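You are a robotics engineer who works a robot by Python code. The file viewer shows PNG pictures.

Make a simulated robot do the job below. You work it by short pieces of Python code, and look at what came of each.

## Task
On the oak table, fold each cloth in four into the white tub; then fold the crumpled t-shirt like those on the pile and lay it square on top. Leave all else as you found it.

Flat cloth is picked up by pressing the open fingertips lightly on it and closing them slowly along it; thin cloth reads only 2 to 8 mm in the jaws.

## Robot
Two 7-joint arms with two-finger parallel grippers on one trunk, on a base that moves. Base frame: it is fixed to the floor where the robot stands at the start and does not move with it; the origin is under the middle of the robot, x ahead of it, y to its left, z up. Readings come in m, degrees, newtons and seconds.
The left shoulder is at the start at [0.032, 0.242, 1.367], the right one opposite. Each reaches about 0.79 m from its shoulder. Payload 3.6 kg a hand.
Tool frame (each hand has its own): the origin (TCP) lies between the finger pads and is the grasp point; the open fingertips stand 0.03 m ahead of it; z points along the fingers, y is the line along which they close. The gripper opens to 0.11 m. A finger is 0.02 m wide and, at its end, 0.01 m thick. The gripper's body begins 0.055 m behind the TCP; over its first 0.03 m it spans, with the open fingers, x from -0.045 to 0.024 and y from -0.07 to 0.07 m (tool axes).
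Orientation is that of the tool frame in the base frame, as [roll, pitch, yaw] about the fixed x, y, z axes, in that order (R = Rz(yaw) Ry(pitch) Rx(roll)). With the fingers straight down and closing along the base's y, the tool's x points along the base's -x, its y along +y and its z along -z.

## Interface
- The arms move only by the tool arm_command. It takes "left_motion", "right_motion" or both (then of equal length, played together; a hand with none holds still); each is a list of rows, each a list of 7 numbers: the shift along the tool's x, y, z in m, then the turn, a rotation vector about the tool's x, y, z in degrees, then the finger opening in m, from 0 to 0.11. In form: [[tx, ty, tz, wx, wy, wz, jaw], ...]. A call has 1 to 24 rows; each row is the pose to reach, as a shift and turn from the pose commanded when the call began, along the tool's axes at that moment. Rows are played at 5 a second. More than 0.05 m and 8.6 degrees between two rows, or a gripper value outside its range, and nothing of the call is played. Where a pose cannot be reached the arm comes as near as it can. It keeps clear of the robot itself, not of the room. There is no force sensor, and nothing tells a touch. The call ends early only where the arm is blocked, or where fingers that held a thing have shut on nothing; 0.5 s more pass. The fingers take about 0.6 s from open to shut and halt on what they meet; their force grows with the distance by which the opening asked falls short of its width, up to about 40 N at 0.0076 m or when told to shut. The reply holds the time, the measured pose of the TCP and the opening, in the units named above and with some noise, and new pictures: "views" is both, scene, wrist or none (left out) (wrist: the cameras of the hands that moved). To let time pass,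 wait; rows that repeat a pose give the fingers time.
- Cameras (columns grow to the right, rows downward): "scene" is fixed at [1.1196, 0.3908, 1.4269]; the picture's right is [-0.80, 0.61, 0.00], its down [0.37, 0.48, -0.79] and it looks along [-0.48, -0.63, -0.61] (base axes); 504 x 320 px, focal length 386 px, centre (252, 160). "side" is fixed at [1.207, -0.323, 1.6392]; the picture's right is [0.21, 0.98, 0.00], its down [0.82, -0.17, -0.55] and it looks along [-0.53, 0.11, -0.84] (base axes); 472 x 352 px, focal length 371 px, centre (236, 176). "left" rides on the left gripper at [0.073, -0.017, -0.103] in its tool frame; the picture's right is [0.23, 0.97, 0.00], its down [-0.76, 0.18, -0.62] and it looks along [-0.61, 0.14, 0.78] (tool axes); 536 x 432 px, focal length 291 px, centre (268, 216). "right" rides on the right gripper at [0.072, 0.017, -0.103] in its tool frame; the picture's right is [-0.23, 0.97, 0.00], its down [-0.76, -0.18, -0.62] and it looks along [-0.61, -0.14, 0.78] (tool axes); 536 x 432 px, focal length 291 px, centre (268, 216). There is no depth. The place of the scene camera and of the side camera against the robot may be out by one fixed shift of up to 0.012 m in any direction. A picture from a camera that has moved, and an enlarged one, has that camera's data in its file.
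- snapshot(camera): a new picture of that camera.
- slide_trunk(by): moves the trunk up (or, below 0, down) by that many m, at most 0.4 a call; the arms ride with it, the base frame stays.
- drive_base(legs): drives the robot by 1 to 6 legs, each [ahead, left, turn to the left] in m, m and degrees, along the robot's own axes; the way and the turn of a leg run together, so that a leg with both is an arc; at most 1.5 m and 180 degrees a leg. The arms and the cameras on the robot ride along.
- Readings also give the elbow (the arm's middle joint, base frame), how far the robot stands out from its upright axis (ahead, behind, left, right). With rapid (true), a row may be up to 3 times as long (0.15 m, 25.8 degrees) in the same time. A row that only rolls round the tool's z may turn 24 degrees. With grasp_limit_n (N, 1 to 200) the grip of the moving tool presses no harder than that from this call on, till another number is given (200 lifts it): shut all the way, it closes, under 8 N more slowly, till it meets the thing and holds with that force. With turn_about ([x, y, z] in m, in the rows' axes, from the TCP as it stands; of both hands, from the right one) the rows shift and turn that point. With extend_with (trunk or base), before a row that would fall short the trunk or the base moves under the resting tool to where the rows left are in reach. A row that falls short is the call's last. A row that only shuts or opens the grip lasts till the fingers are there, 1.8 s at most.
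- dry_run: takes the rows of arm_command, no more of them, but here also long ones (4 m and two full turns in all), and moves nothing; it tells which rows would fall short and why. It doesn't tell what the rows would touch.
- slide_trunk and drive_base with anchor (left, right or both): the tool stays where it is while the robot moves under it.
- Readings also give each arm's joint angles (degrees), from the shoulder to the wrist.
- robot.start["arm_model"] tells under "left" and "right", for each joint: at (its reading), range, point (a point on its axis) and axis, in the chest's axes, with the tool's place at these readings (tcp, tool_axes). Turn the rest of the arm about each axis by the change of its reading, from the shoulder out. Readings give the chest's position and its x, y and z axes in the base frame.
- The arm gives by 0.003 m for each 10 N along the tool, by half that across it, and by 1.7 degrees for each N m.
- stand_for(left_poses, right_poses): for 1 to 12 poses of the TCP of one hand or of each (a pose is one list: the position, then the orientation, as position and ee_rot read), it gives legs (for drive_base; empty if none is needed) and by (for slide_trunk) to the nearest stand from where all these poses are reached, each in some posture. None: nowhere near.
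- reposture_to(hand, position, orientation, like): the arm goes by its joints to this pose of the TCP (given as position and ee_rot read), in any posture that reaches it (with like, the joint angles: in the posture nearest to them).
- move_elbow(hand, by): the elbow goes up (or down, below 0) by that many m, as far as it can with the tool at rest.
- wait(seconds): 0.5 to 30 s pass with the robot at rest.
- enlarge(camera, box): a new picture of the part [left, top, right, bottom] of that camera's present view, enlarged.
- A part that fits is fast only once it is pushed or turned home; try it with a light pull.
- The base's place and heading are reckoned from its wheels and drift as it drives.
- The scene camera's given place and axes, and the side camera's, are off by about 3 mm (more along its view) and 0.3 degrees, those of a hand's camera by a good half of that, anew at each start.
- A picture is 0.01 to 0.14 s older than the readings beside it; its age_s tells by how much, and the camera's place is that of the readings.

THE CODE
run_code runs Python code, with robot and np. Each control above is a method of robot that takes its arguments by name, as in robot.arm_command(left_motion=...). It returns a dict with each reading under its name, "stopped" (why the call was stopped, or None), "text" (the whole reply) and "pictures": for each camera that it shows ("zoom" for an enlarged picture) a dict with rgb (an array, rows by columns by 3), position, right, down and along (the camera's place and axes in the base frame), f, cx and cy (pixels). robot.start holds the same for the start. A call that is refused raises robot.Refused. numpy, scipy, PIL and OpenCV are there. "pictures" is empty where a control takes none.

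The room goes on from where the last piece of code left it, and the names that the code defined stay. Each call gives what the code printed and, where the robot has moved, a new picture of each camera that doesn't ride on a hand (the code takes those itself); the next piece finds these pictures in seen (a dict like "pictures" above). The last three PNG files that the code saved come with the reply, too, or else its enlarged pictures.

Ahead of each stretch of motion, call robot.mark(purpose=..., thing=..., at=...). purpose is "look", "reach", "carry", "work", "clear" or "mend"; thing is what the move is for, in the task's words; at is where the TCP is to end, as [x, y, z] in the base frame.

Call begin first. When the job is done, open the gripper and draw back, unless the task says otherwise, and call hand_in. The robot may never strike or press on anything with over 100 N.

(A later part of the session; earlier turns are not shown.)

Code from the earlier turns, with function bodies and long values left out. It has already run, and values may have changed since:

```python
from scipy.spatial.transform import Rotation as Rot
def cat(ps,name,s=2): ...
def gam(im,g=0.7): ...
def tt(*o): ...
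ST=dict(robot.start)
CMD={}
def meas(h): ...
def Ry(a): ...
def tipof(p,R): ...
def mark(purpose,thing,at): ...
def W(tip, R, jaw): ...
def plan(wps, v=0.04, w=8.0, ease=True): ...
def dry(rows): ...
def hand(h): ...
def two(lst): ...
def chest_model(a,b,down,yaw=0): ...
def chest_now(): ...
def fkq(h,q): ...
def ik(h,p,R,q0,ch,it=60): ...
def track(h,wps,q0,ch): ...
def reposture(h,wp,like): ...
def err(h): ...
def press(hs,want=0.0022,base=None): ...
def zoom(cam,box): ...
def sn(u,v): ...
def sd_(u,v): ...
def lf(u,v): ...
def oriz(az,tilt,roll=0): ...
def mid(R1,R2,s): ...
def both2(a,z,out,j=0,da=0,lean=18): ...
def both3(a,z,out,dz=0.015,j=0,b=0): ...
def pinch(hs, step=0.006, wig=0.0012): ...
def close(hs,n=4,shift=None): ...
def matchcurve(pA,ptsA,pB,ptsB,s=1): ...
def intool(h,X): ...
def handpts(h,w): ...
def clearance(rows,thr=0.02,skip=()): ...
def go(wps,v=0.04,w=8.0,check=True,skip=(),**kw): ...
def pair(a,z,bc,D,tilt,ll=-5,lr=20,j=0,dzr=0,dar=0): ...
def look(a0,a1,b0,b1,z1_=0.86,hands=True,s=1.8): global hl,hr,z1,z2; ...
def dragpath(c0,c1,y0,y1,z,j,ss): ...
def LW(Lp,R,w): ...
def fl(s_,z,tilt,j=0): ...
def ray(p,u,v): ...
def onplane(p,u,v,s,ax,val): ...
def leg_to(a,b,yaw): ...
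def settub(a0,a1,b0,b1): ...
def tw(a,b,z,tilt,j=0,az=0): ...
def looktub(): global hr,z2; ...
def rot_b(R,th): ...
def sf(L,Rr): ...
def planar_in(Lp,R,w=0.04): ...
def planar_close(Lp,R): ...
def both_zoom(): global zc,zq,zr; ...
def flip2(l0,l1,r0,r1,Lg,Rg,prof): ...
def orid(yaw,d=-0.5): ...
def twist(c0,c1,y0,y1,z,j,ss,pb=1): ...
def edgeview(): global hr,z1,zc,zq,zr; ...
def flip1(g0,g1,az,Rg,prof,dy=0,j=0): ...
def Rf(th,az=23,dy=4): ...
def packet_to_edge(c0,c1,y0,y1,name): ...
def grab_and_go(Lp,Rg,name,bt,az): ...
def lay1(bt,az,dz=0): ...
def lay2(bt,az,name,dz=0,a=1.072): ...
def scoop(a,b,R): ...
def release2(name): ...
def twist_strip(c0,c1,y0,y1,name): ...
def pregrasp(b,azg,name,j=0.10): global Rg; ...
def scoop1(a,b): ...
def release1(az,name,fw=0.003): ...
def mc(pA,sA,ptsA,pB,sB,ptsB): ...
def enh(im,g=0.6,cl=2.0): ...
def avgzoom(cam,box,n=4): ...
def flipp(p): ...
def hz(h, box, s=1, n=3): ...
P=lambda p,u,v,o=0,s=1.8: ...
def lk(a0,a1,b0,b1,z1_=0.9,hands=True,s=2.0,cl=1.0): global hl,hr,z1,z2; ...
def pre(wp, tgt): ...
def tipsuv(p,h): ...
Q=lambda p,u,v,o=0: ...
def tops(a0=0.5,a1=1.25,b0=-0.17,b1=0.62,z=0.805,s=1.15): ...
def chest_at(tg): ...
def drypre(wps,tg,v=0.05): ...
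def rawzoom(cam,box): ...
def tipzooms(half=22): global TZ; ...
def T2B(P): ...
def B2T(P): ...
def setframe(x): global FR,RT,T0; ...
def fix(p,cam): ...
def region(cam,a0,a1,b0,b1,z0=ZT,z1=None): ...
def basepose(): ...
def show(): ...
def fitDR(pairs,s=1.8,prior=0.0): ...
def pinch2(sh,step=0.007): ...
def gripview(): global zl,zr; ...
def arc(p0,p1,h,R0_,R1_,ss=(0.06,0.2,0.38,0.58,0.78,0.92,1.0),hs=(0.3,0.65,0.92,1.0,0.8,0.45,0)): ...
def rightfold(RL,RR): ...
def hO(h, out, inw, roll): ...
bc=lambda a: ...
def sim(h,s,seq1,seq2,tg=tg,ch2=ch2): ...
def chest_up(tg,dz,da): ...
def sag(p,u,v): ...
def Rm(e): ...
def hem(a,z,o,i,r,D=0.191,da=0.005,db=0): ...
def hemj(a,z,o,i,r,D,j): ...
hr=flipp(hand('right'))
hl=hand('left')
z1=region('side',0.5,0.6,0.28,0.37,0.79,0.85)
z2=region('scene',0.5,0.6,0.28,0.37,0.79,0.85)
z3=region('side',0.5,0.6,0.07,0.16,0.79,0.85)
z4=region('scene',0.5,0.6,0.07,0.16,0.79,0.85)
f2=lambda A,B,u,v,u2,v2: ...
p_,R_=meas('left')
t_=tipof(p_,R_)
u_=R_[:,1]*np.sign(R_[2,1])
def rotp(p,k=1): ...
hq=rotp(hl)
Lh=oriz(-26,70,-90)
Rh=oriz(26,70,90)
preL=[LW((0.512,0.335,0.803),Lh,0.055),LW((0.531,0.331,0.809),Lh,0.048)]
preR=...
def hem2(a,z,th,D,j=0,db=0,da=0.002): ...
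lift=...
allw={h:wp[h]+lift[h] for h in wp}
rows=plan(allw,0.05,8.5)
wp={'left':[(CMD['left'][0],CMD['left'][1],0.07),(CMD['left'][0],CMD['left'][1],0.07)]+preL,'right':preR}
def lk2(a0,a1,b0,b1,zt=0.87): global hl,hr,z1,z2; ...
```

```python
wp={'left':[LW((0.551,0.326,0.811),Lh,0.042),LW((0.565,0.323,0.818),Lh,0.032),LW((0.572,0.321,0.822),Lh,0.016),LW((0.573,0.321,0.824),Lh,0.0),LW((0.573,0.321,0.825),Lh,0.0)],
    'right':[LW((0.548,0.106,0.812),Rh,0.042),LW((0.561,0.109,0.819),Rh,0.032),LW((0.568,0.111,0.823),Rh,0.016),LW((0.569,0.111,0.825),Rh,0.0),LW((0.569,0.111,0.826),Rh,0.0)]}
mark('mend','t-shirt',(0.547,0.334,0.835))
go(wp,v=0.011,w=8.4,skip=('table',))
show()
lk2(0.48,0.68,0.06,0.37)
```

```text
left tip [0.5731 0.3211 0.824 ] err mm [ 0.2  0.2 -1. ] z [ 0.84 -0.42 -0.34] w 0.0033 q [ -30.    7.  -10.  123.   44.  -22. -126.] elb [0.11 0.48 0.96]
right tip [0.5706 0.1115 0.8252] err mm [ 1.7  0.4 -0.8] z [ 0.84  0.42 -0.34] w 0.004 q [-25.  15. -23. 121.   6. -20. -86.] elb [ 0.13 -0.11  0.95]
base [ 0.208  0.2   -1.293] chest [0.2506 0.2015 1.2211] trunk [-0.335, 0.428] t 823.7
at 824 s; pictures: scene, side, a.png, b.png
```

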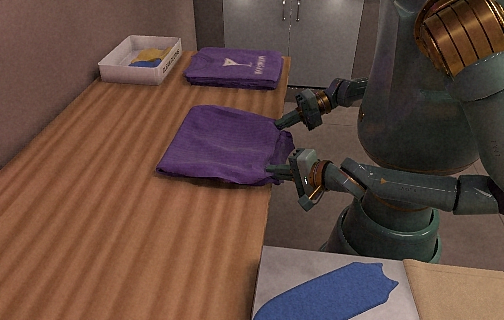

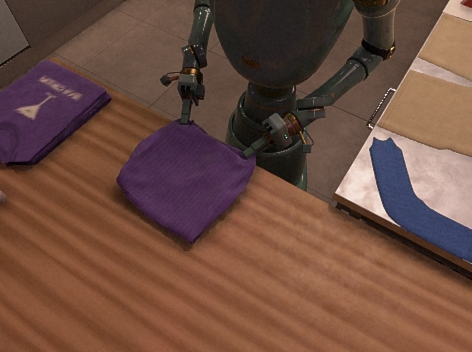

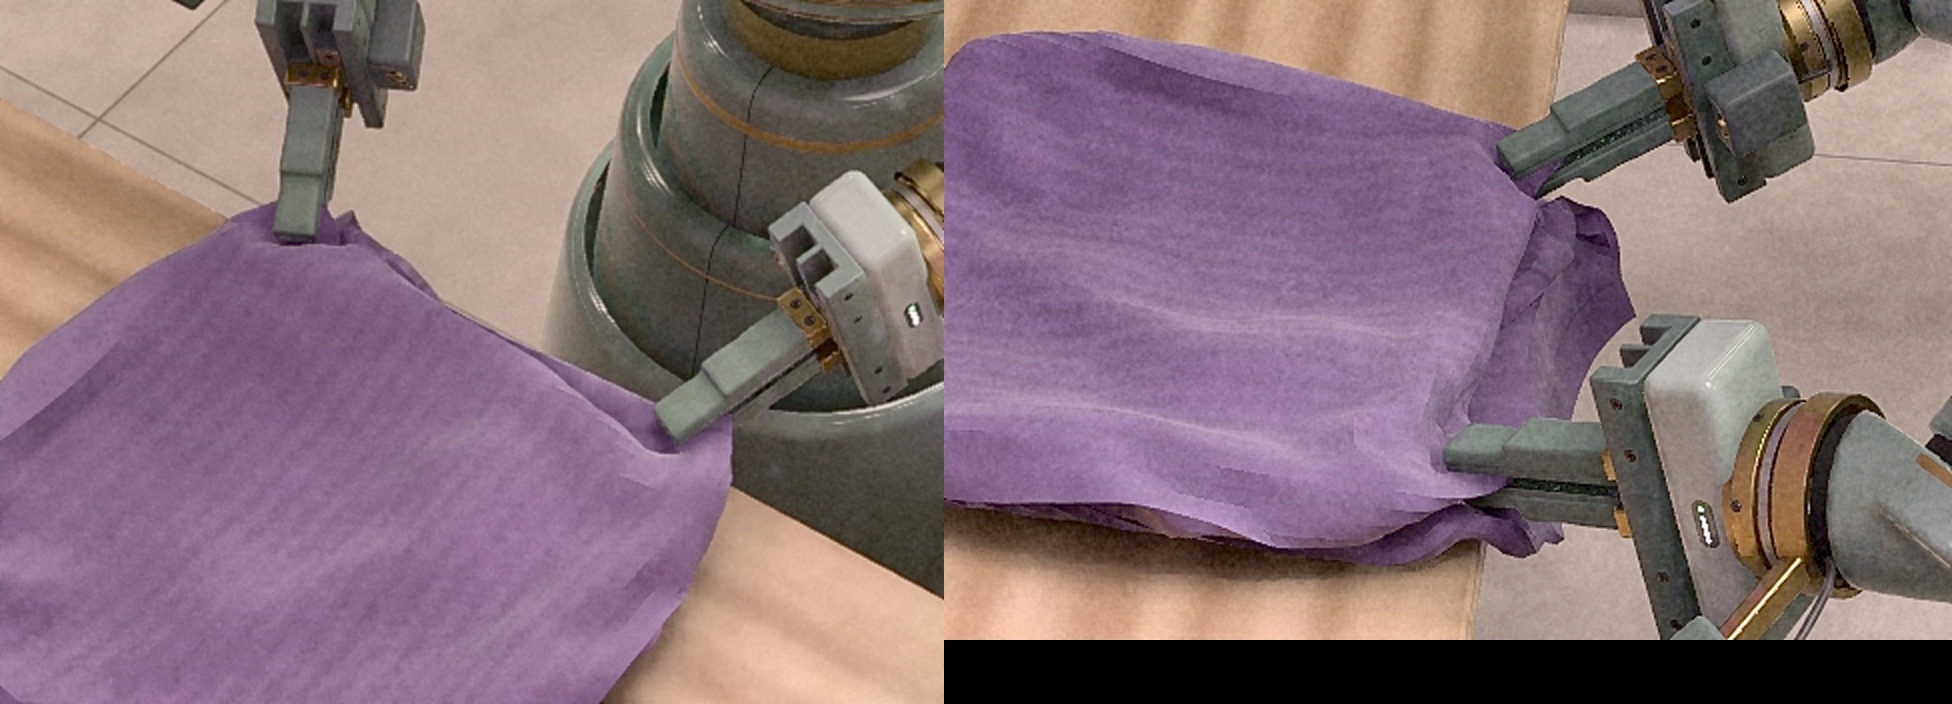

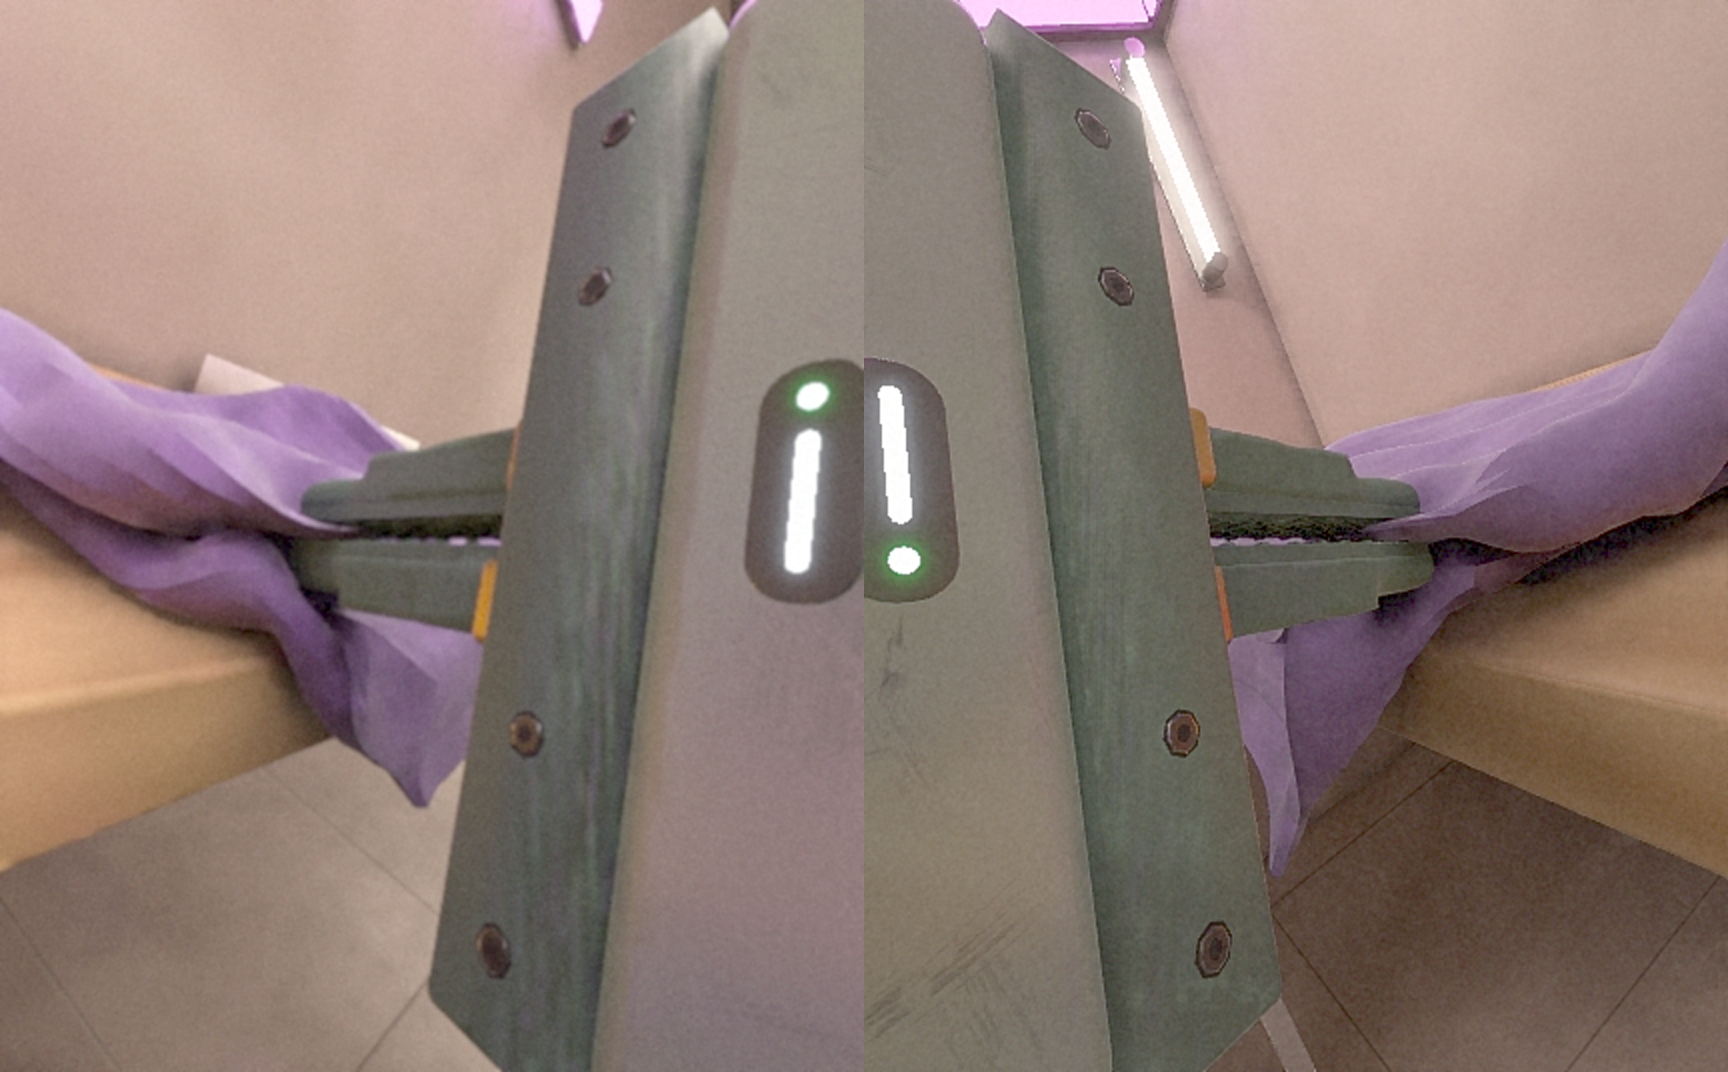

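```python
def hem2(a,z,th,D,j=0,db=0,da=0.002):
    bc_=0.216-(a-0.57)*0.03+db
    return (W((a+da,bc_+D/2,z),Ry(th)@Lh,j),W((a-da,bc_-D/2,z),Ry(th)@Rh,j))
lift=two([hem2(0.562,0.83,2,0.211),hem2(0.572,0.862,18,0.214),hem2(0.635,0.925,42,0.219),hem2(0.73,1.01,50,0.222),hem2(0.83,1.085,48,0.224)])
mark('mend','t-shirt',(0.82,0.33,1.11))
go(lift,v=[0.012,0.02,0.03,0.03,0.03],w=8,skip=('table',))
show()
lk(0.55,0.95,0.04,0.36,1.1)
```

```text
left tip [0.8321 0.3196 1.0843] err mm [ 0.1 -0.6 -0.7] z [ 0.31 -0.41 -0.86] w 0.003 q [  66.   10.  -17.   82.   96. -137.  -20.] elb [0.56 0.48 1.08]
right tip [0.8301 0.0968 1.0835] err mm [ 2.1  0.7 -1.5] z [ 0.31  0.41 -0.86] w 0.004 q [  67.    4.  -17.   79.   92. -137.  -22.] elb [ 0.55 -0.06  1.09]
base [ 0.208  0.2   -1.293] chest [0.2512 0.2014 1.2208] trunk [-0.335, 0.428] t 827.8
at 829 s; pictures: scene, side, a.png, b.png
```

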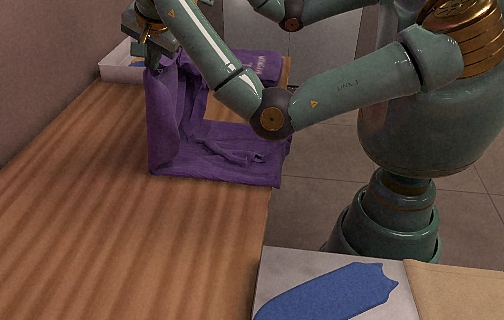

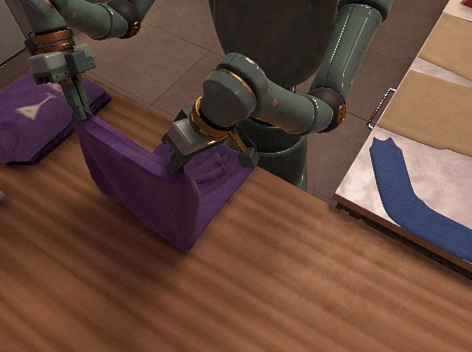

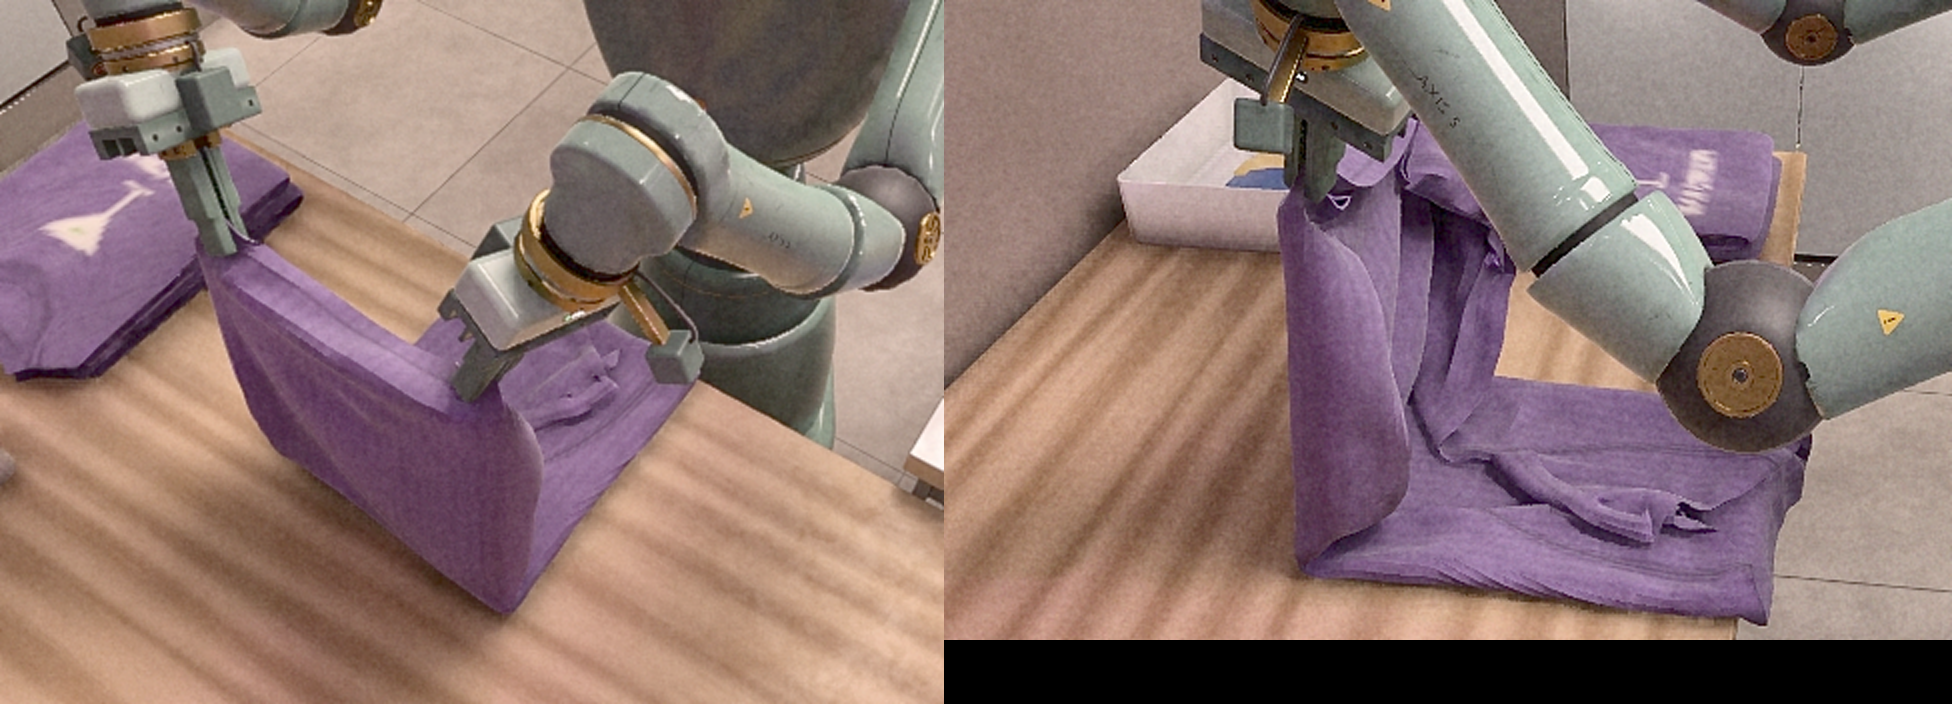

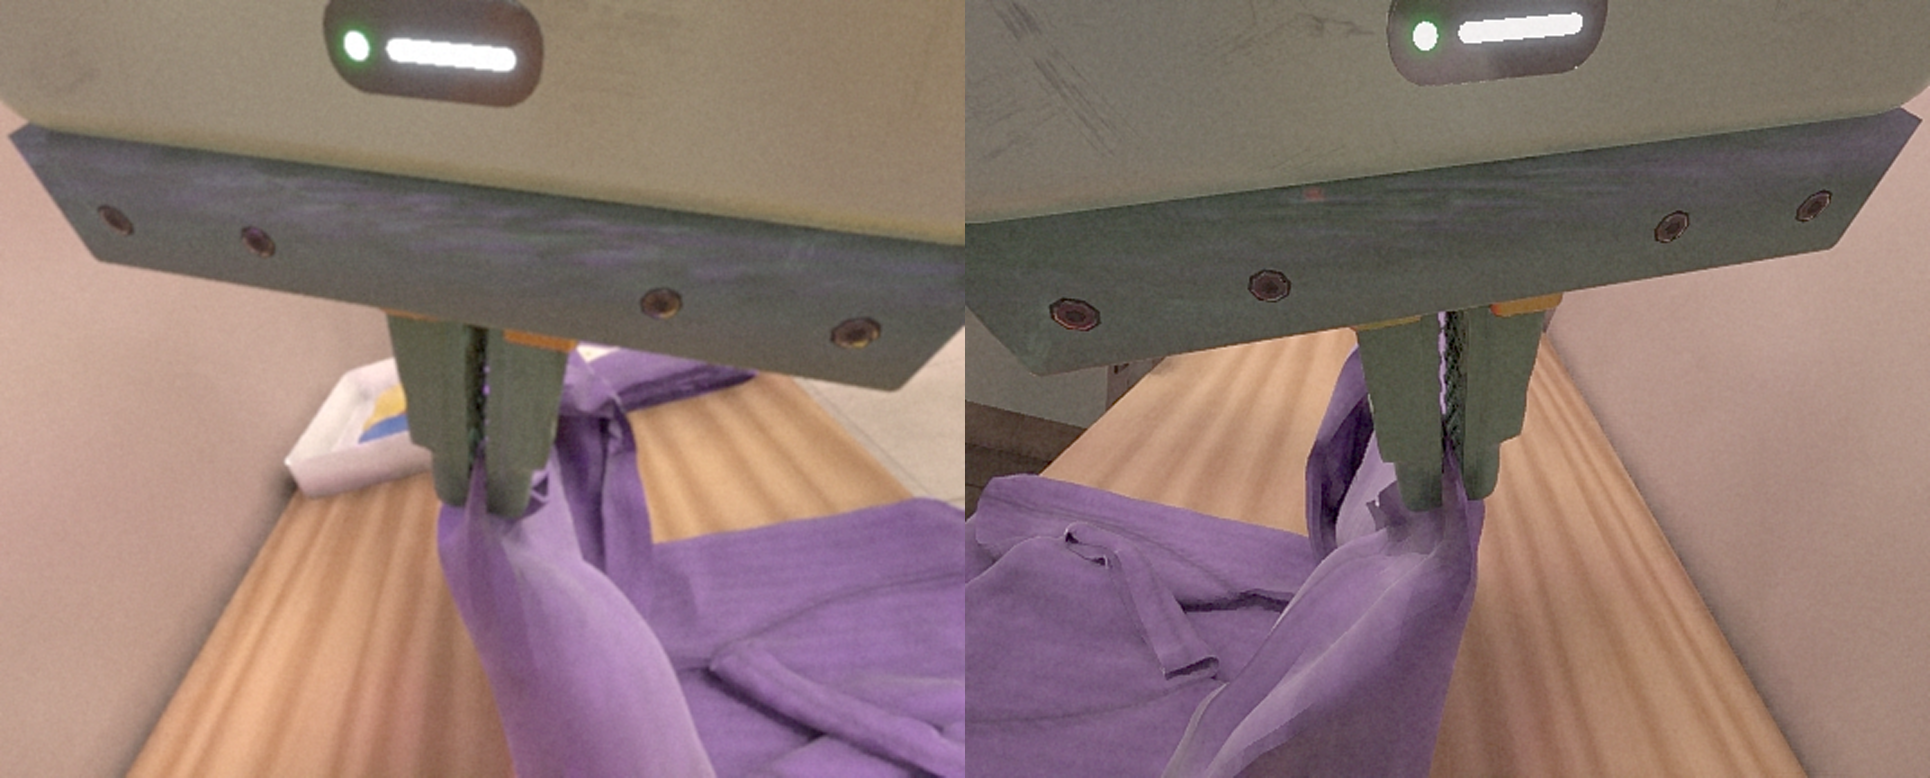

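```python
za=zoom('side',[70,100,215,255]);zb=zoom('scene',[135,45,225,180])
cat([enh(za['rgb'],0.5,2),enh(zb['rgb'],0.55,2)],'a.png',2)
zc=zoom('scene',[140,50,220,115]);zd=zoom('scene',[140,110,220,180])
cat([enh(zc['rgb'],0.5,2),enh(zd['rgb'],0.5,2)],'b.png',1.9)
```

```text
at 829 s; pictures: a.png, b.png
```

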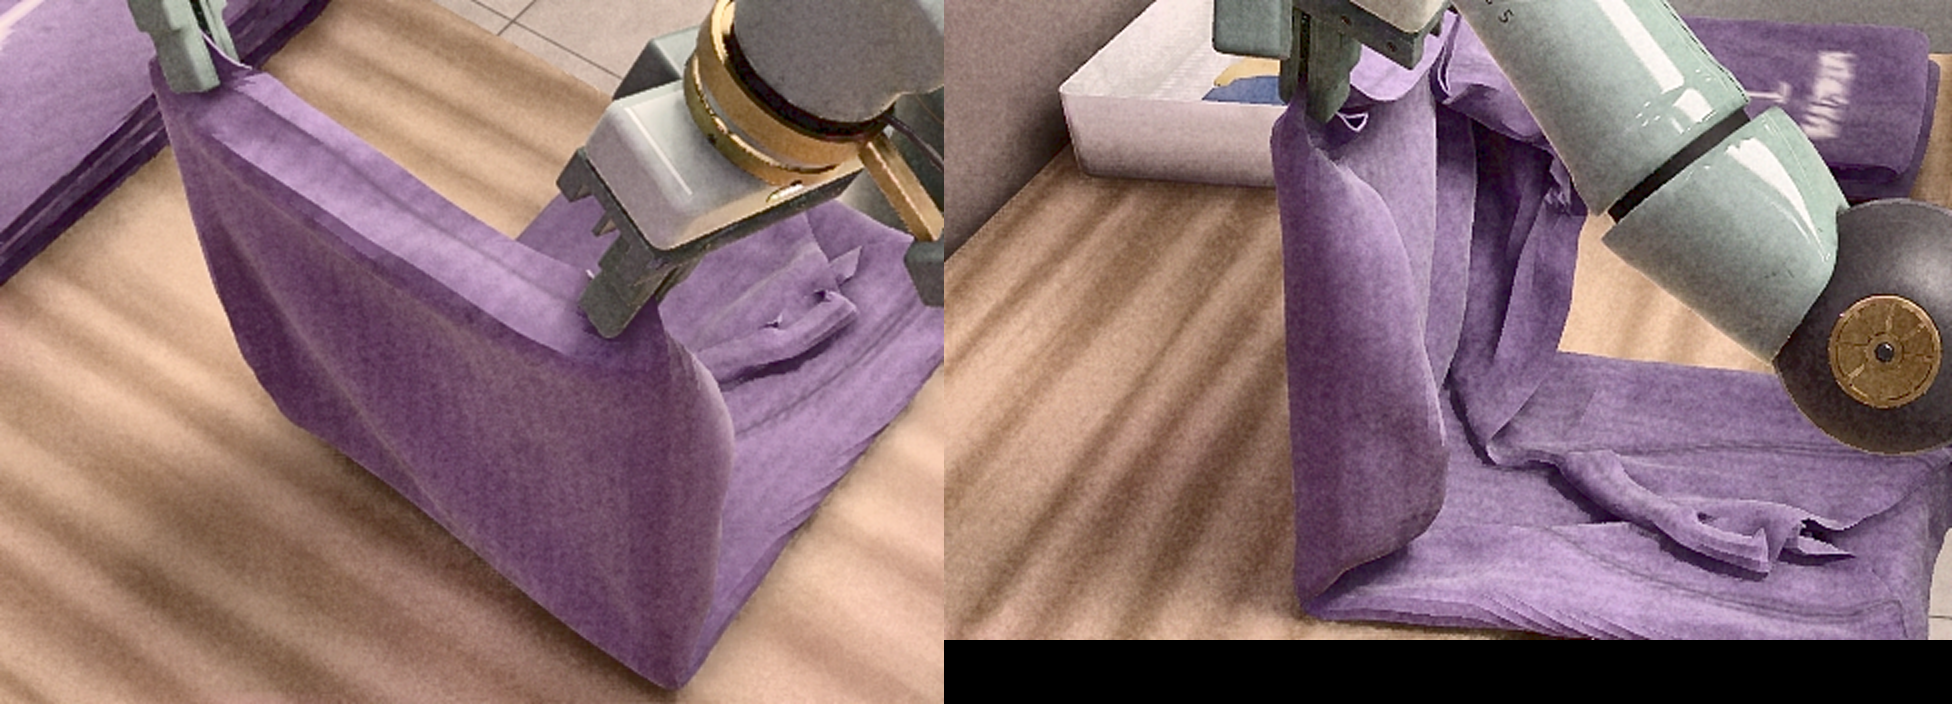

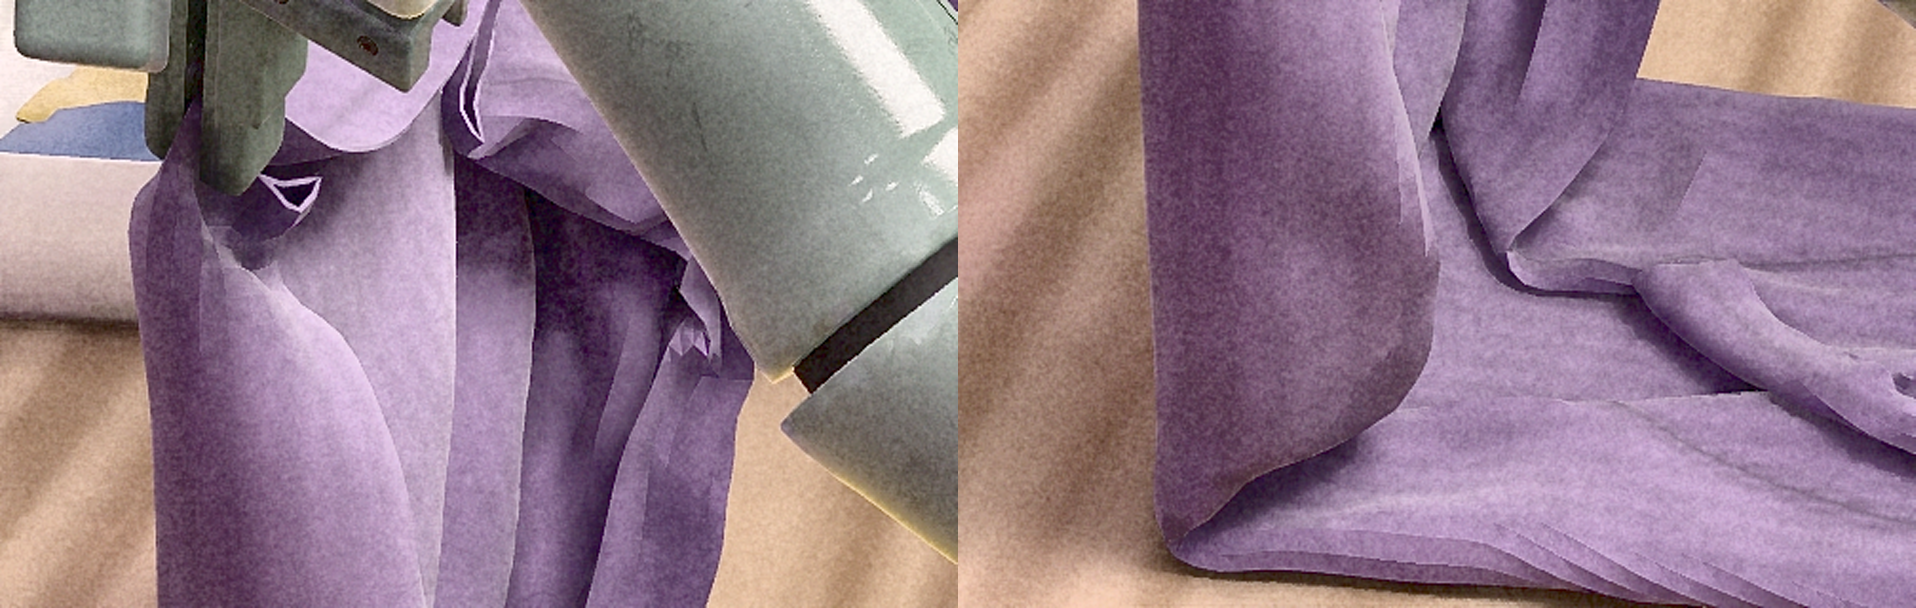

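```python
def inl(R,s,ang):
    c=[R@Rot.from_rotvec([0,np.radians(ang)*k,0]).as_matrix() for k in (1,-1)]
    return max(c,key=lambda M:s*M[1,2])
def hem3(a,z,th,D,lean,j=0,db=0,da=0.002):
    bc_=0.216-(a-0.57)*0.03+db
    return (W((a+da,bc_+D/2,z),Ry(th)@inl(Lh,-1,lean),j),W((a-da,bc_-D/2,z),Ry(th)@inl(Rh,1,lean),j))
down=two([hem3(0.828,1.06,56,0.229,12),hem3(0.812,1.03,62,0.232,20),hem3(0.785,1.0,64,0.232,22)])
mark('mend','t-shirt',(0.785,0.35,1.02))
go(down,v=0.015,w=6)
show()
lk(0.55,0.95,0.04,0.36,1.02)
```

```text
left tip [0.7876 0.3258 0.9987] err mm [ 0.6  0.1 -1.3] z [-0.01 -0.72 -0.7 ] w 0.003 q [  55.   12.   -8.   72.  116. -136.  -26.] elb [0.52 0.5  1.04]
right tip [0.7853 0.0936 0.999 ] err mm [ 2.4  0.  -1.1] z [-0.02  0.72 -0.69] w 0.004 q [  57.    6.   -7.   69.  112. -137.  -26.] elb [ 0.52 -0.08  1.04]
base [ 0.208  0.2   -1.293] chest [0.251  0.2013 1.222 ] trunk [-0.335, 0.428] t 831.3
at 832 s; pictures: scene, side, a.png, b.png
```

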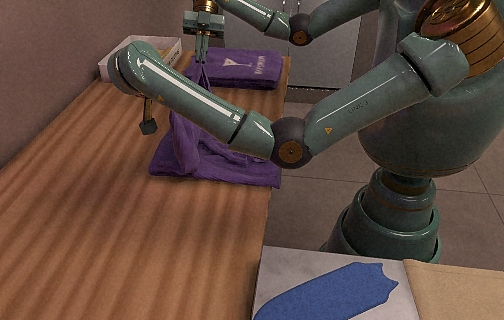

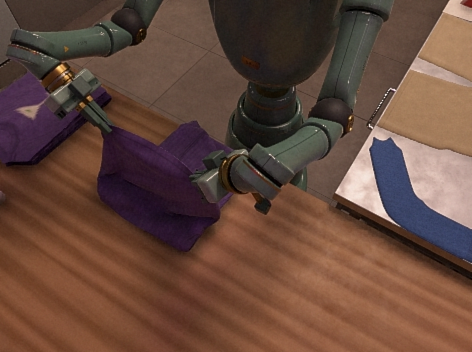

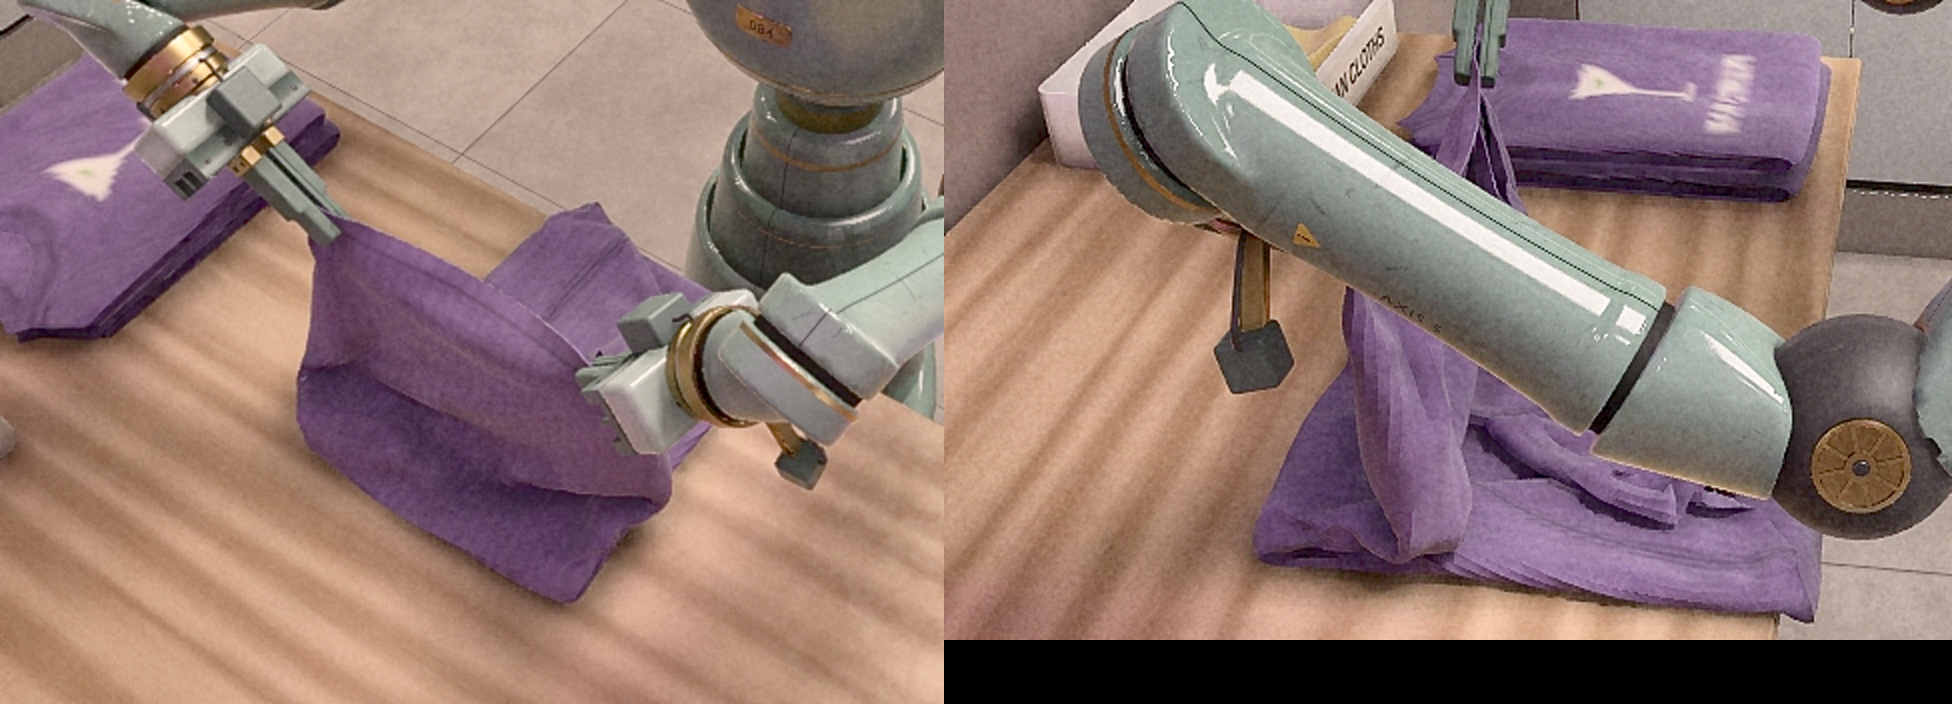

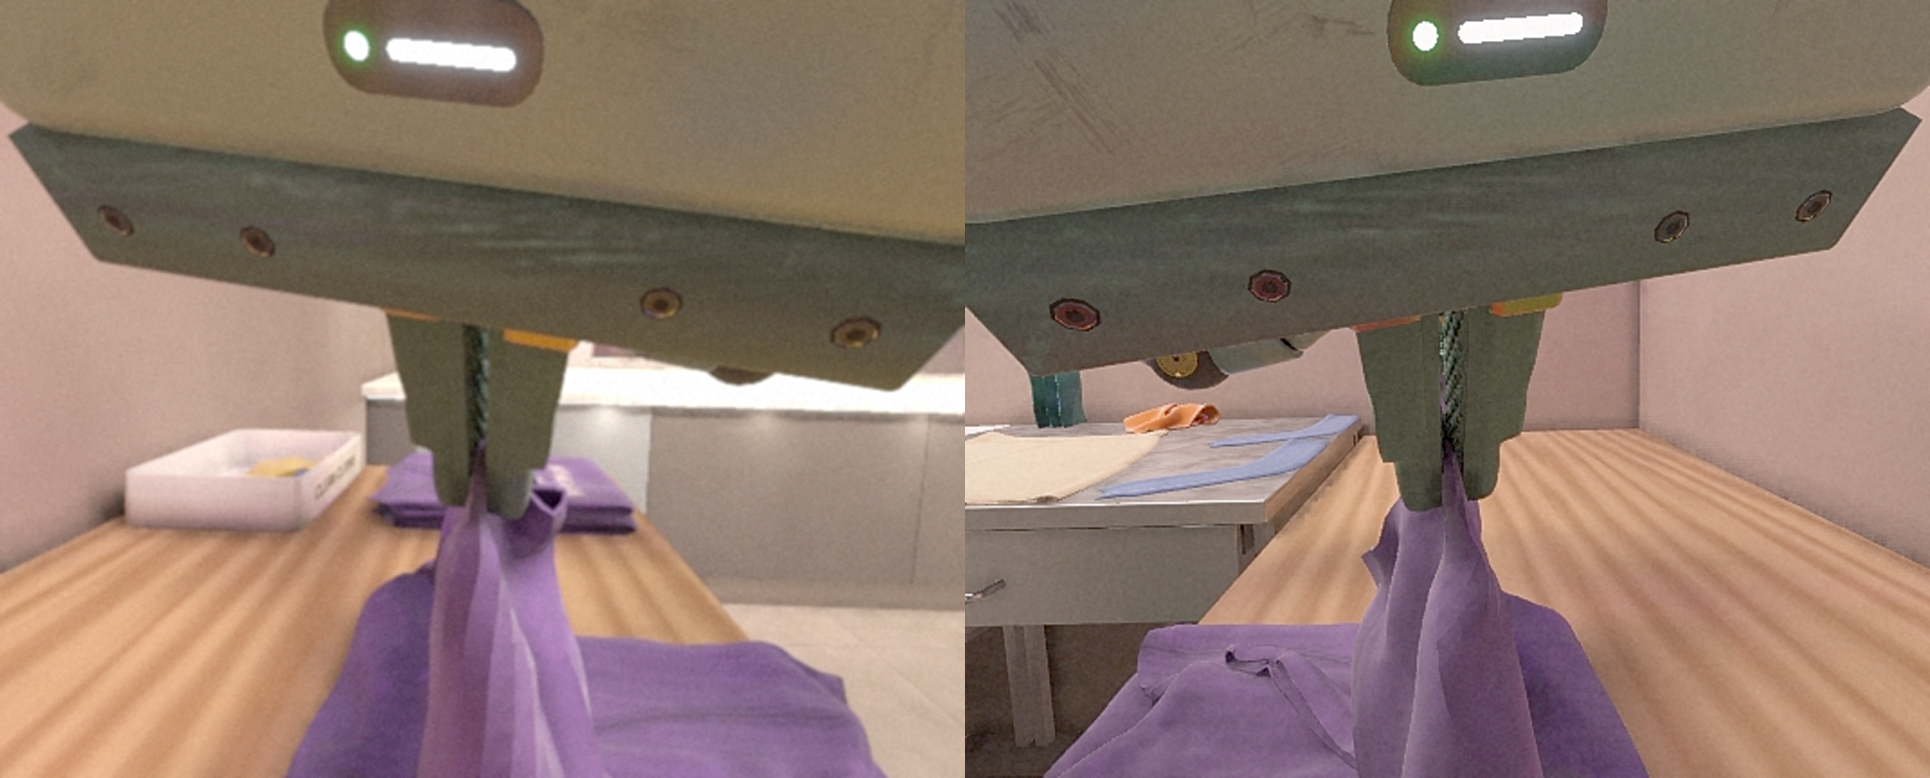

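```python
down=two([hem3(0.745,0.972,64,0.232,22),hem3(0.70,0.94,62,0.232,22),hem3(0.655,0.908,56,0.232,22)])
mark('mend','t-shirt',(0.655,0.35,0.93))
go(down,v=0.018,w=6)
show()
lk(0.52,0.92,0.04,0.38,0.93)
tops(0.47,1.0,-0.0,0.45,z=0.825,s=1.6)
```

```text
left tip [0.6576 0.3293 0.907 ] err mm [ 0.5 -0.2 -0.9] z [ 0.08 -0.72 -0.69] w 0.003 q [  21.   11.    1.  108.  108. -132.  -32.] elb [0.38 0.5  0.93]
right tip [0.6547 0.0971 0.9068] err mm [ 1.7 -0.3 -1.2] z [ 0.08  0.72 -0.69] w 0.004 q [  23.    6.   -2.  107.  104. -134.  -32.] elb [ 0.38 -0.07  0.93]
base [ 0.208  0.2   -1.293] chest [0.2511 0.2012 1.2212] trunk [-0.335, 0.428] t 835.0
at 836 s; pictures: scene, side, a.png, b.png, c.png
```

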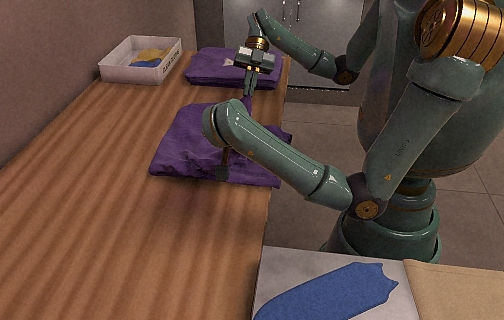

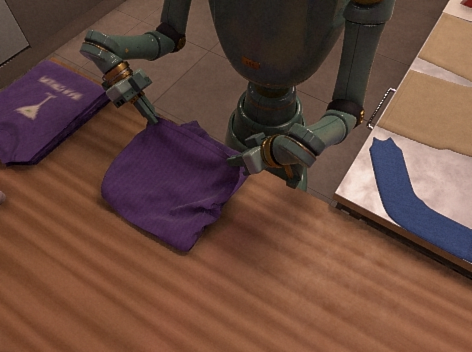

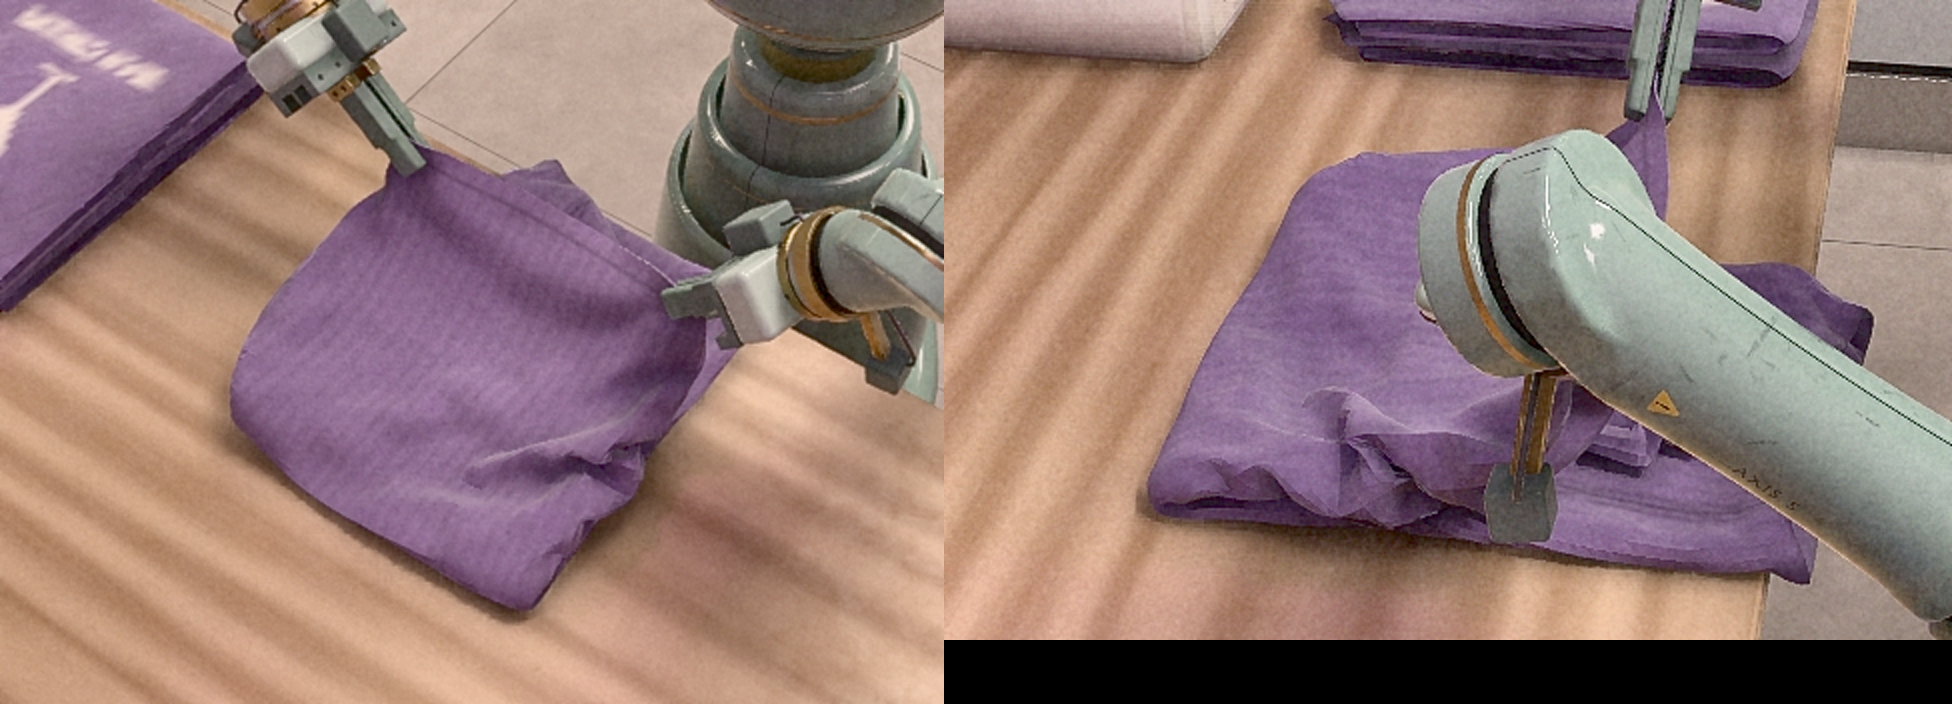

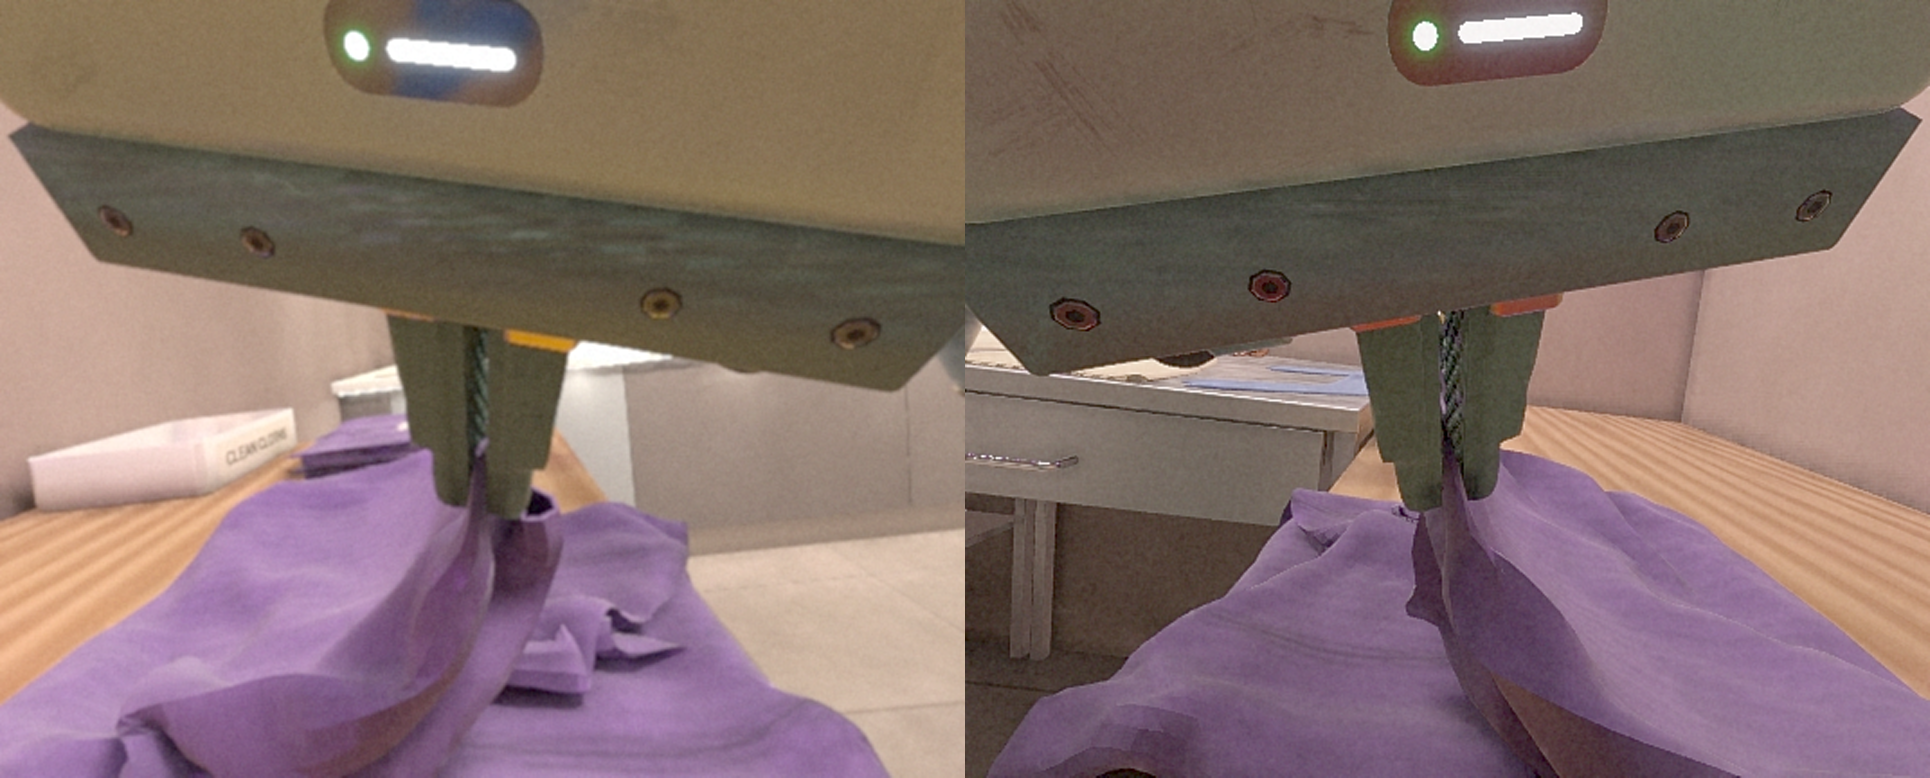

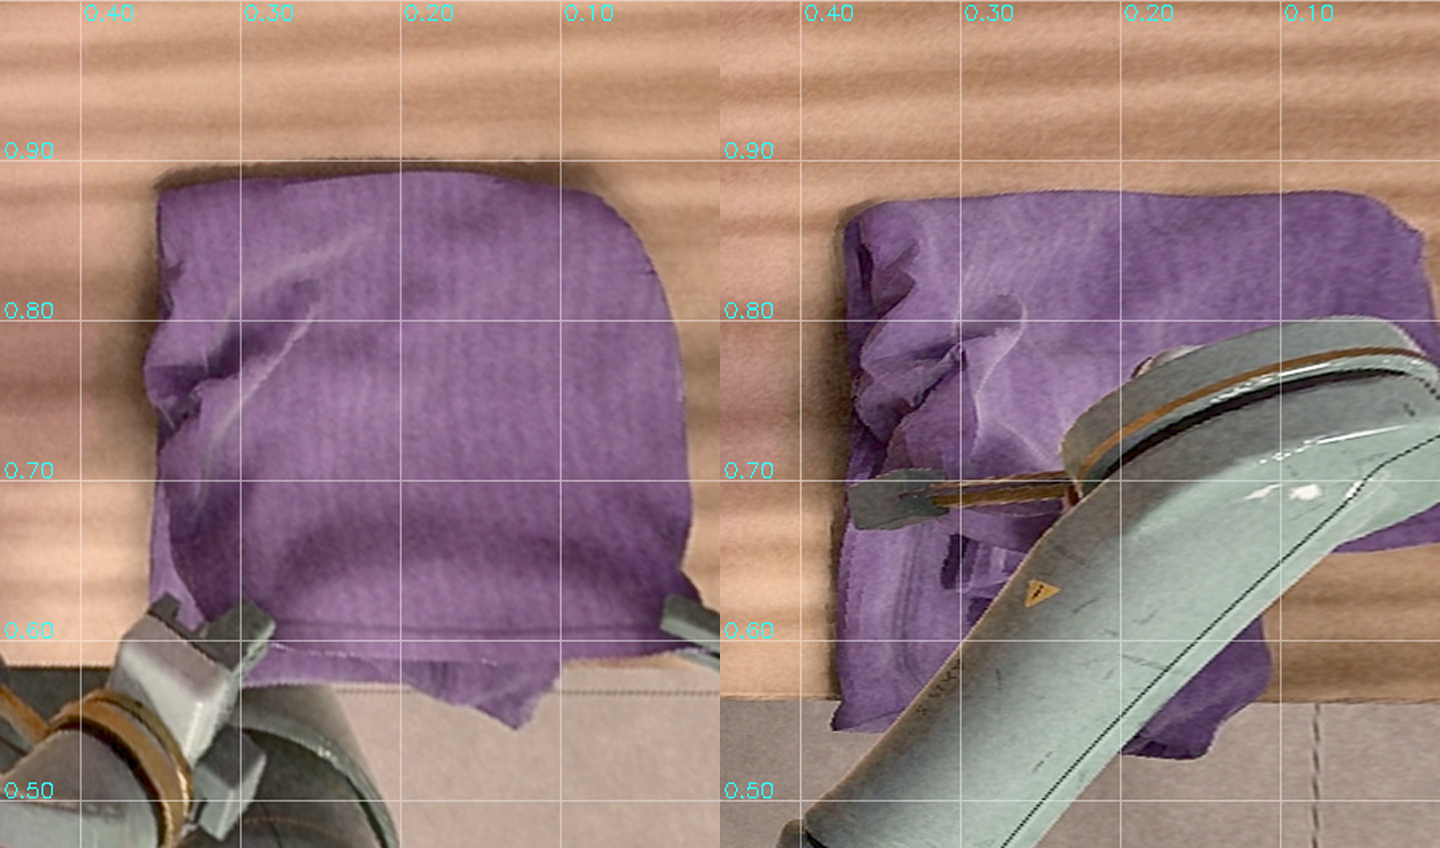

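```python
down=two([hem3(0.62,0.885,42,0.231,18,db=0.003),hem3(0.59,0.866,26,0.229,12,db=0.005),hem3(0.57,0.852,12,0.227,8,db=0.006)])
mark('mend','t-shirt',(0.55,0.35,0.865))
go(down,v=0.016,w=6)
show()
lk(0.52,0.92,0.02,0.38,0.88)
tops(0.47,1.0,-0.0,0.45,z=0.825,s=1.6)
```

```text
left tip [0.5723 0.3354 0.8517] err mm [ 0.3 -0.  -0.3] z [ 0.69 -0.53 -0.49] w 0.003 q [-22.  31. -15. 132.  37. -39. -80.] elb [0.17 0.6  0.97]
right tip [0.569  0.1079 0.8515] err mm [ 1.  -0.6 -0.5] z [ 0.69  0.53 -0.49] w 0.004 q [-21.  15. -16. 131.  40. -50. -91.] elb [ 0.15 -0.11  0.94]
base [ 0.208  0.2   -1.293] chest [0.2508 0.2013 1.2217] trunk [-0.335, 0.428] t 839.3
at 840 s; pictures: scene, side, a.png, b.png, c.png
```

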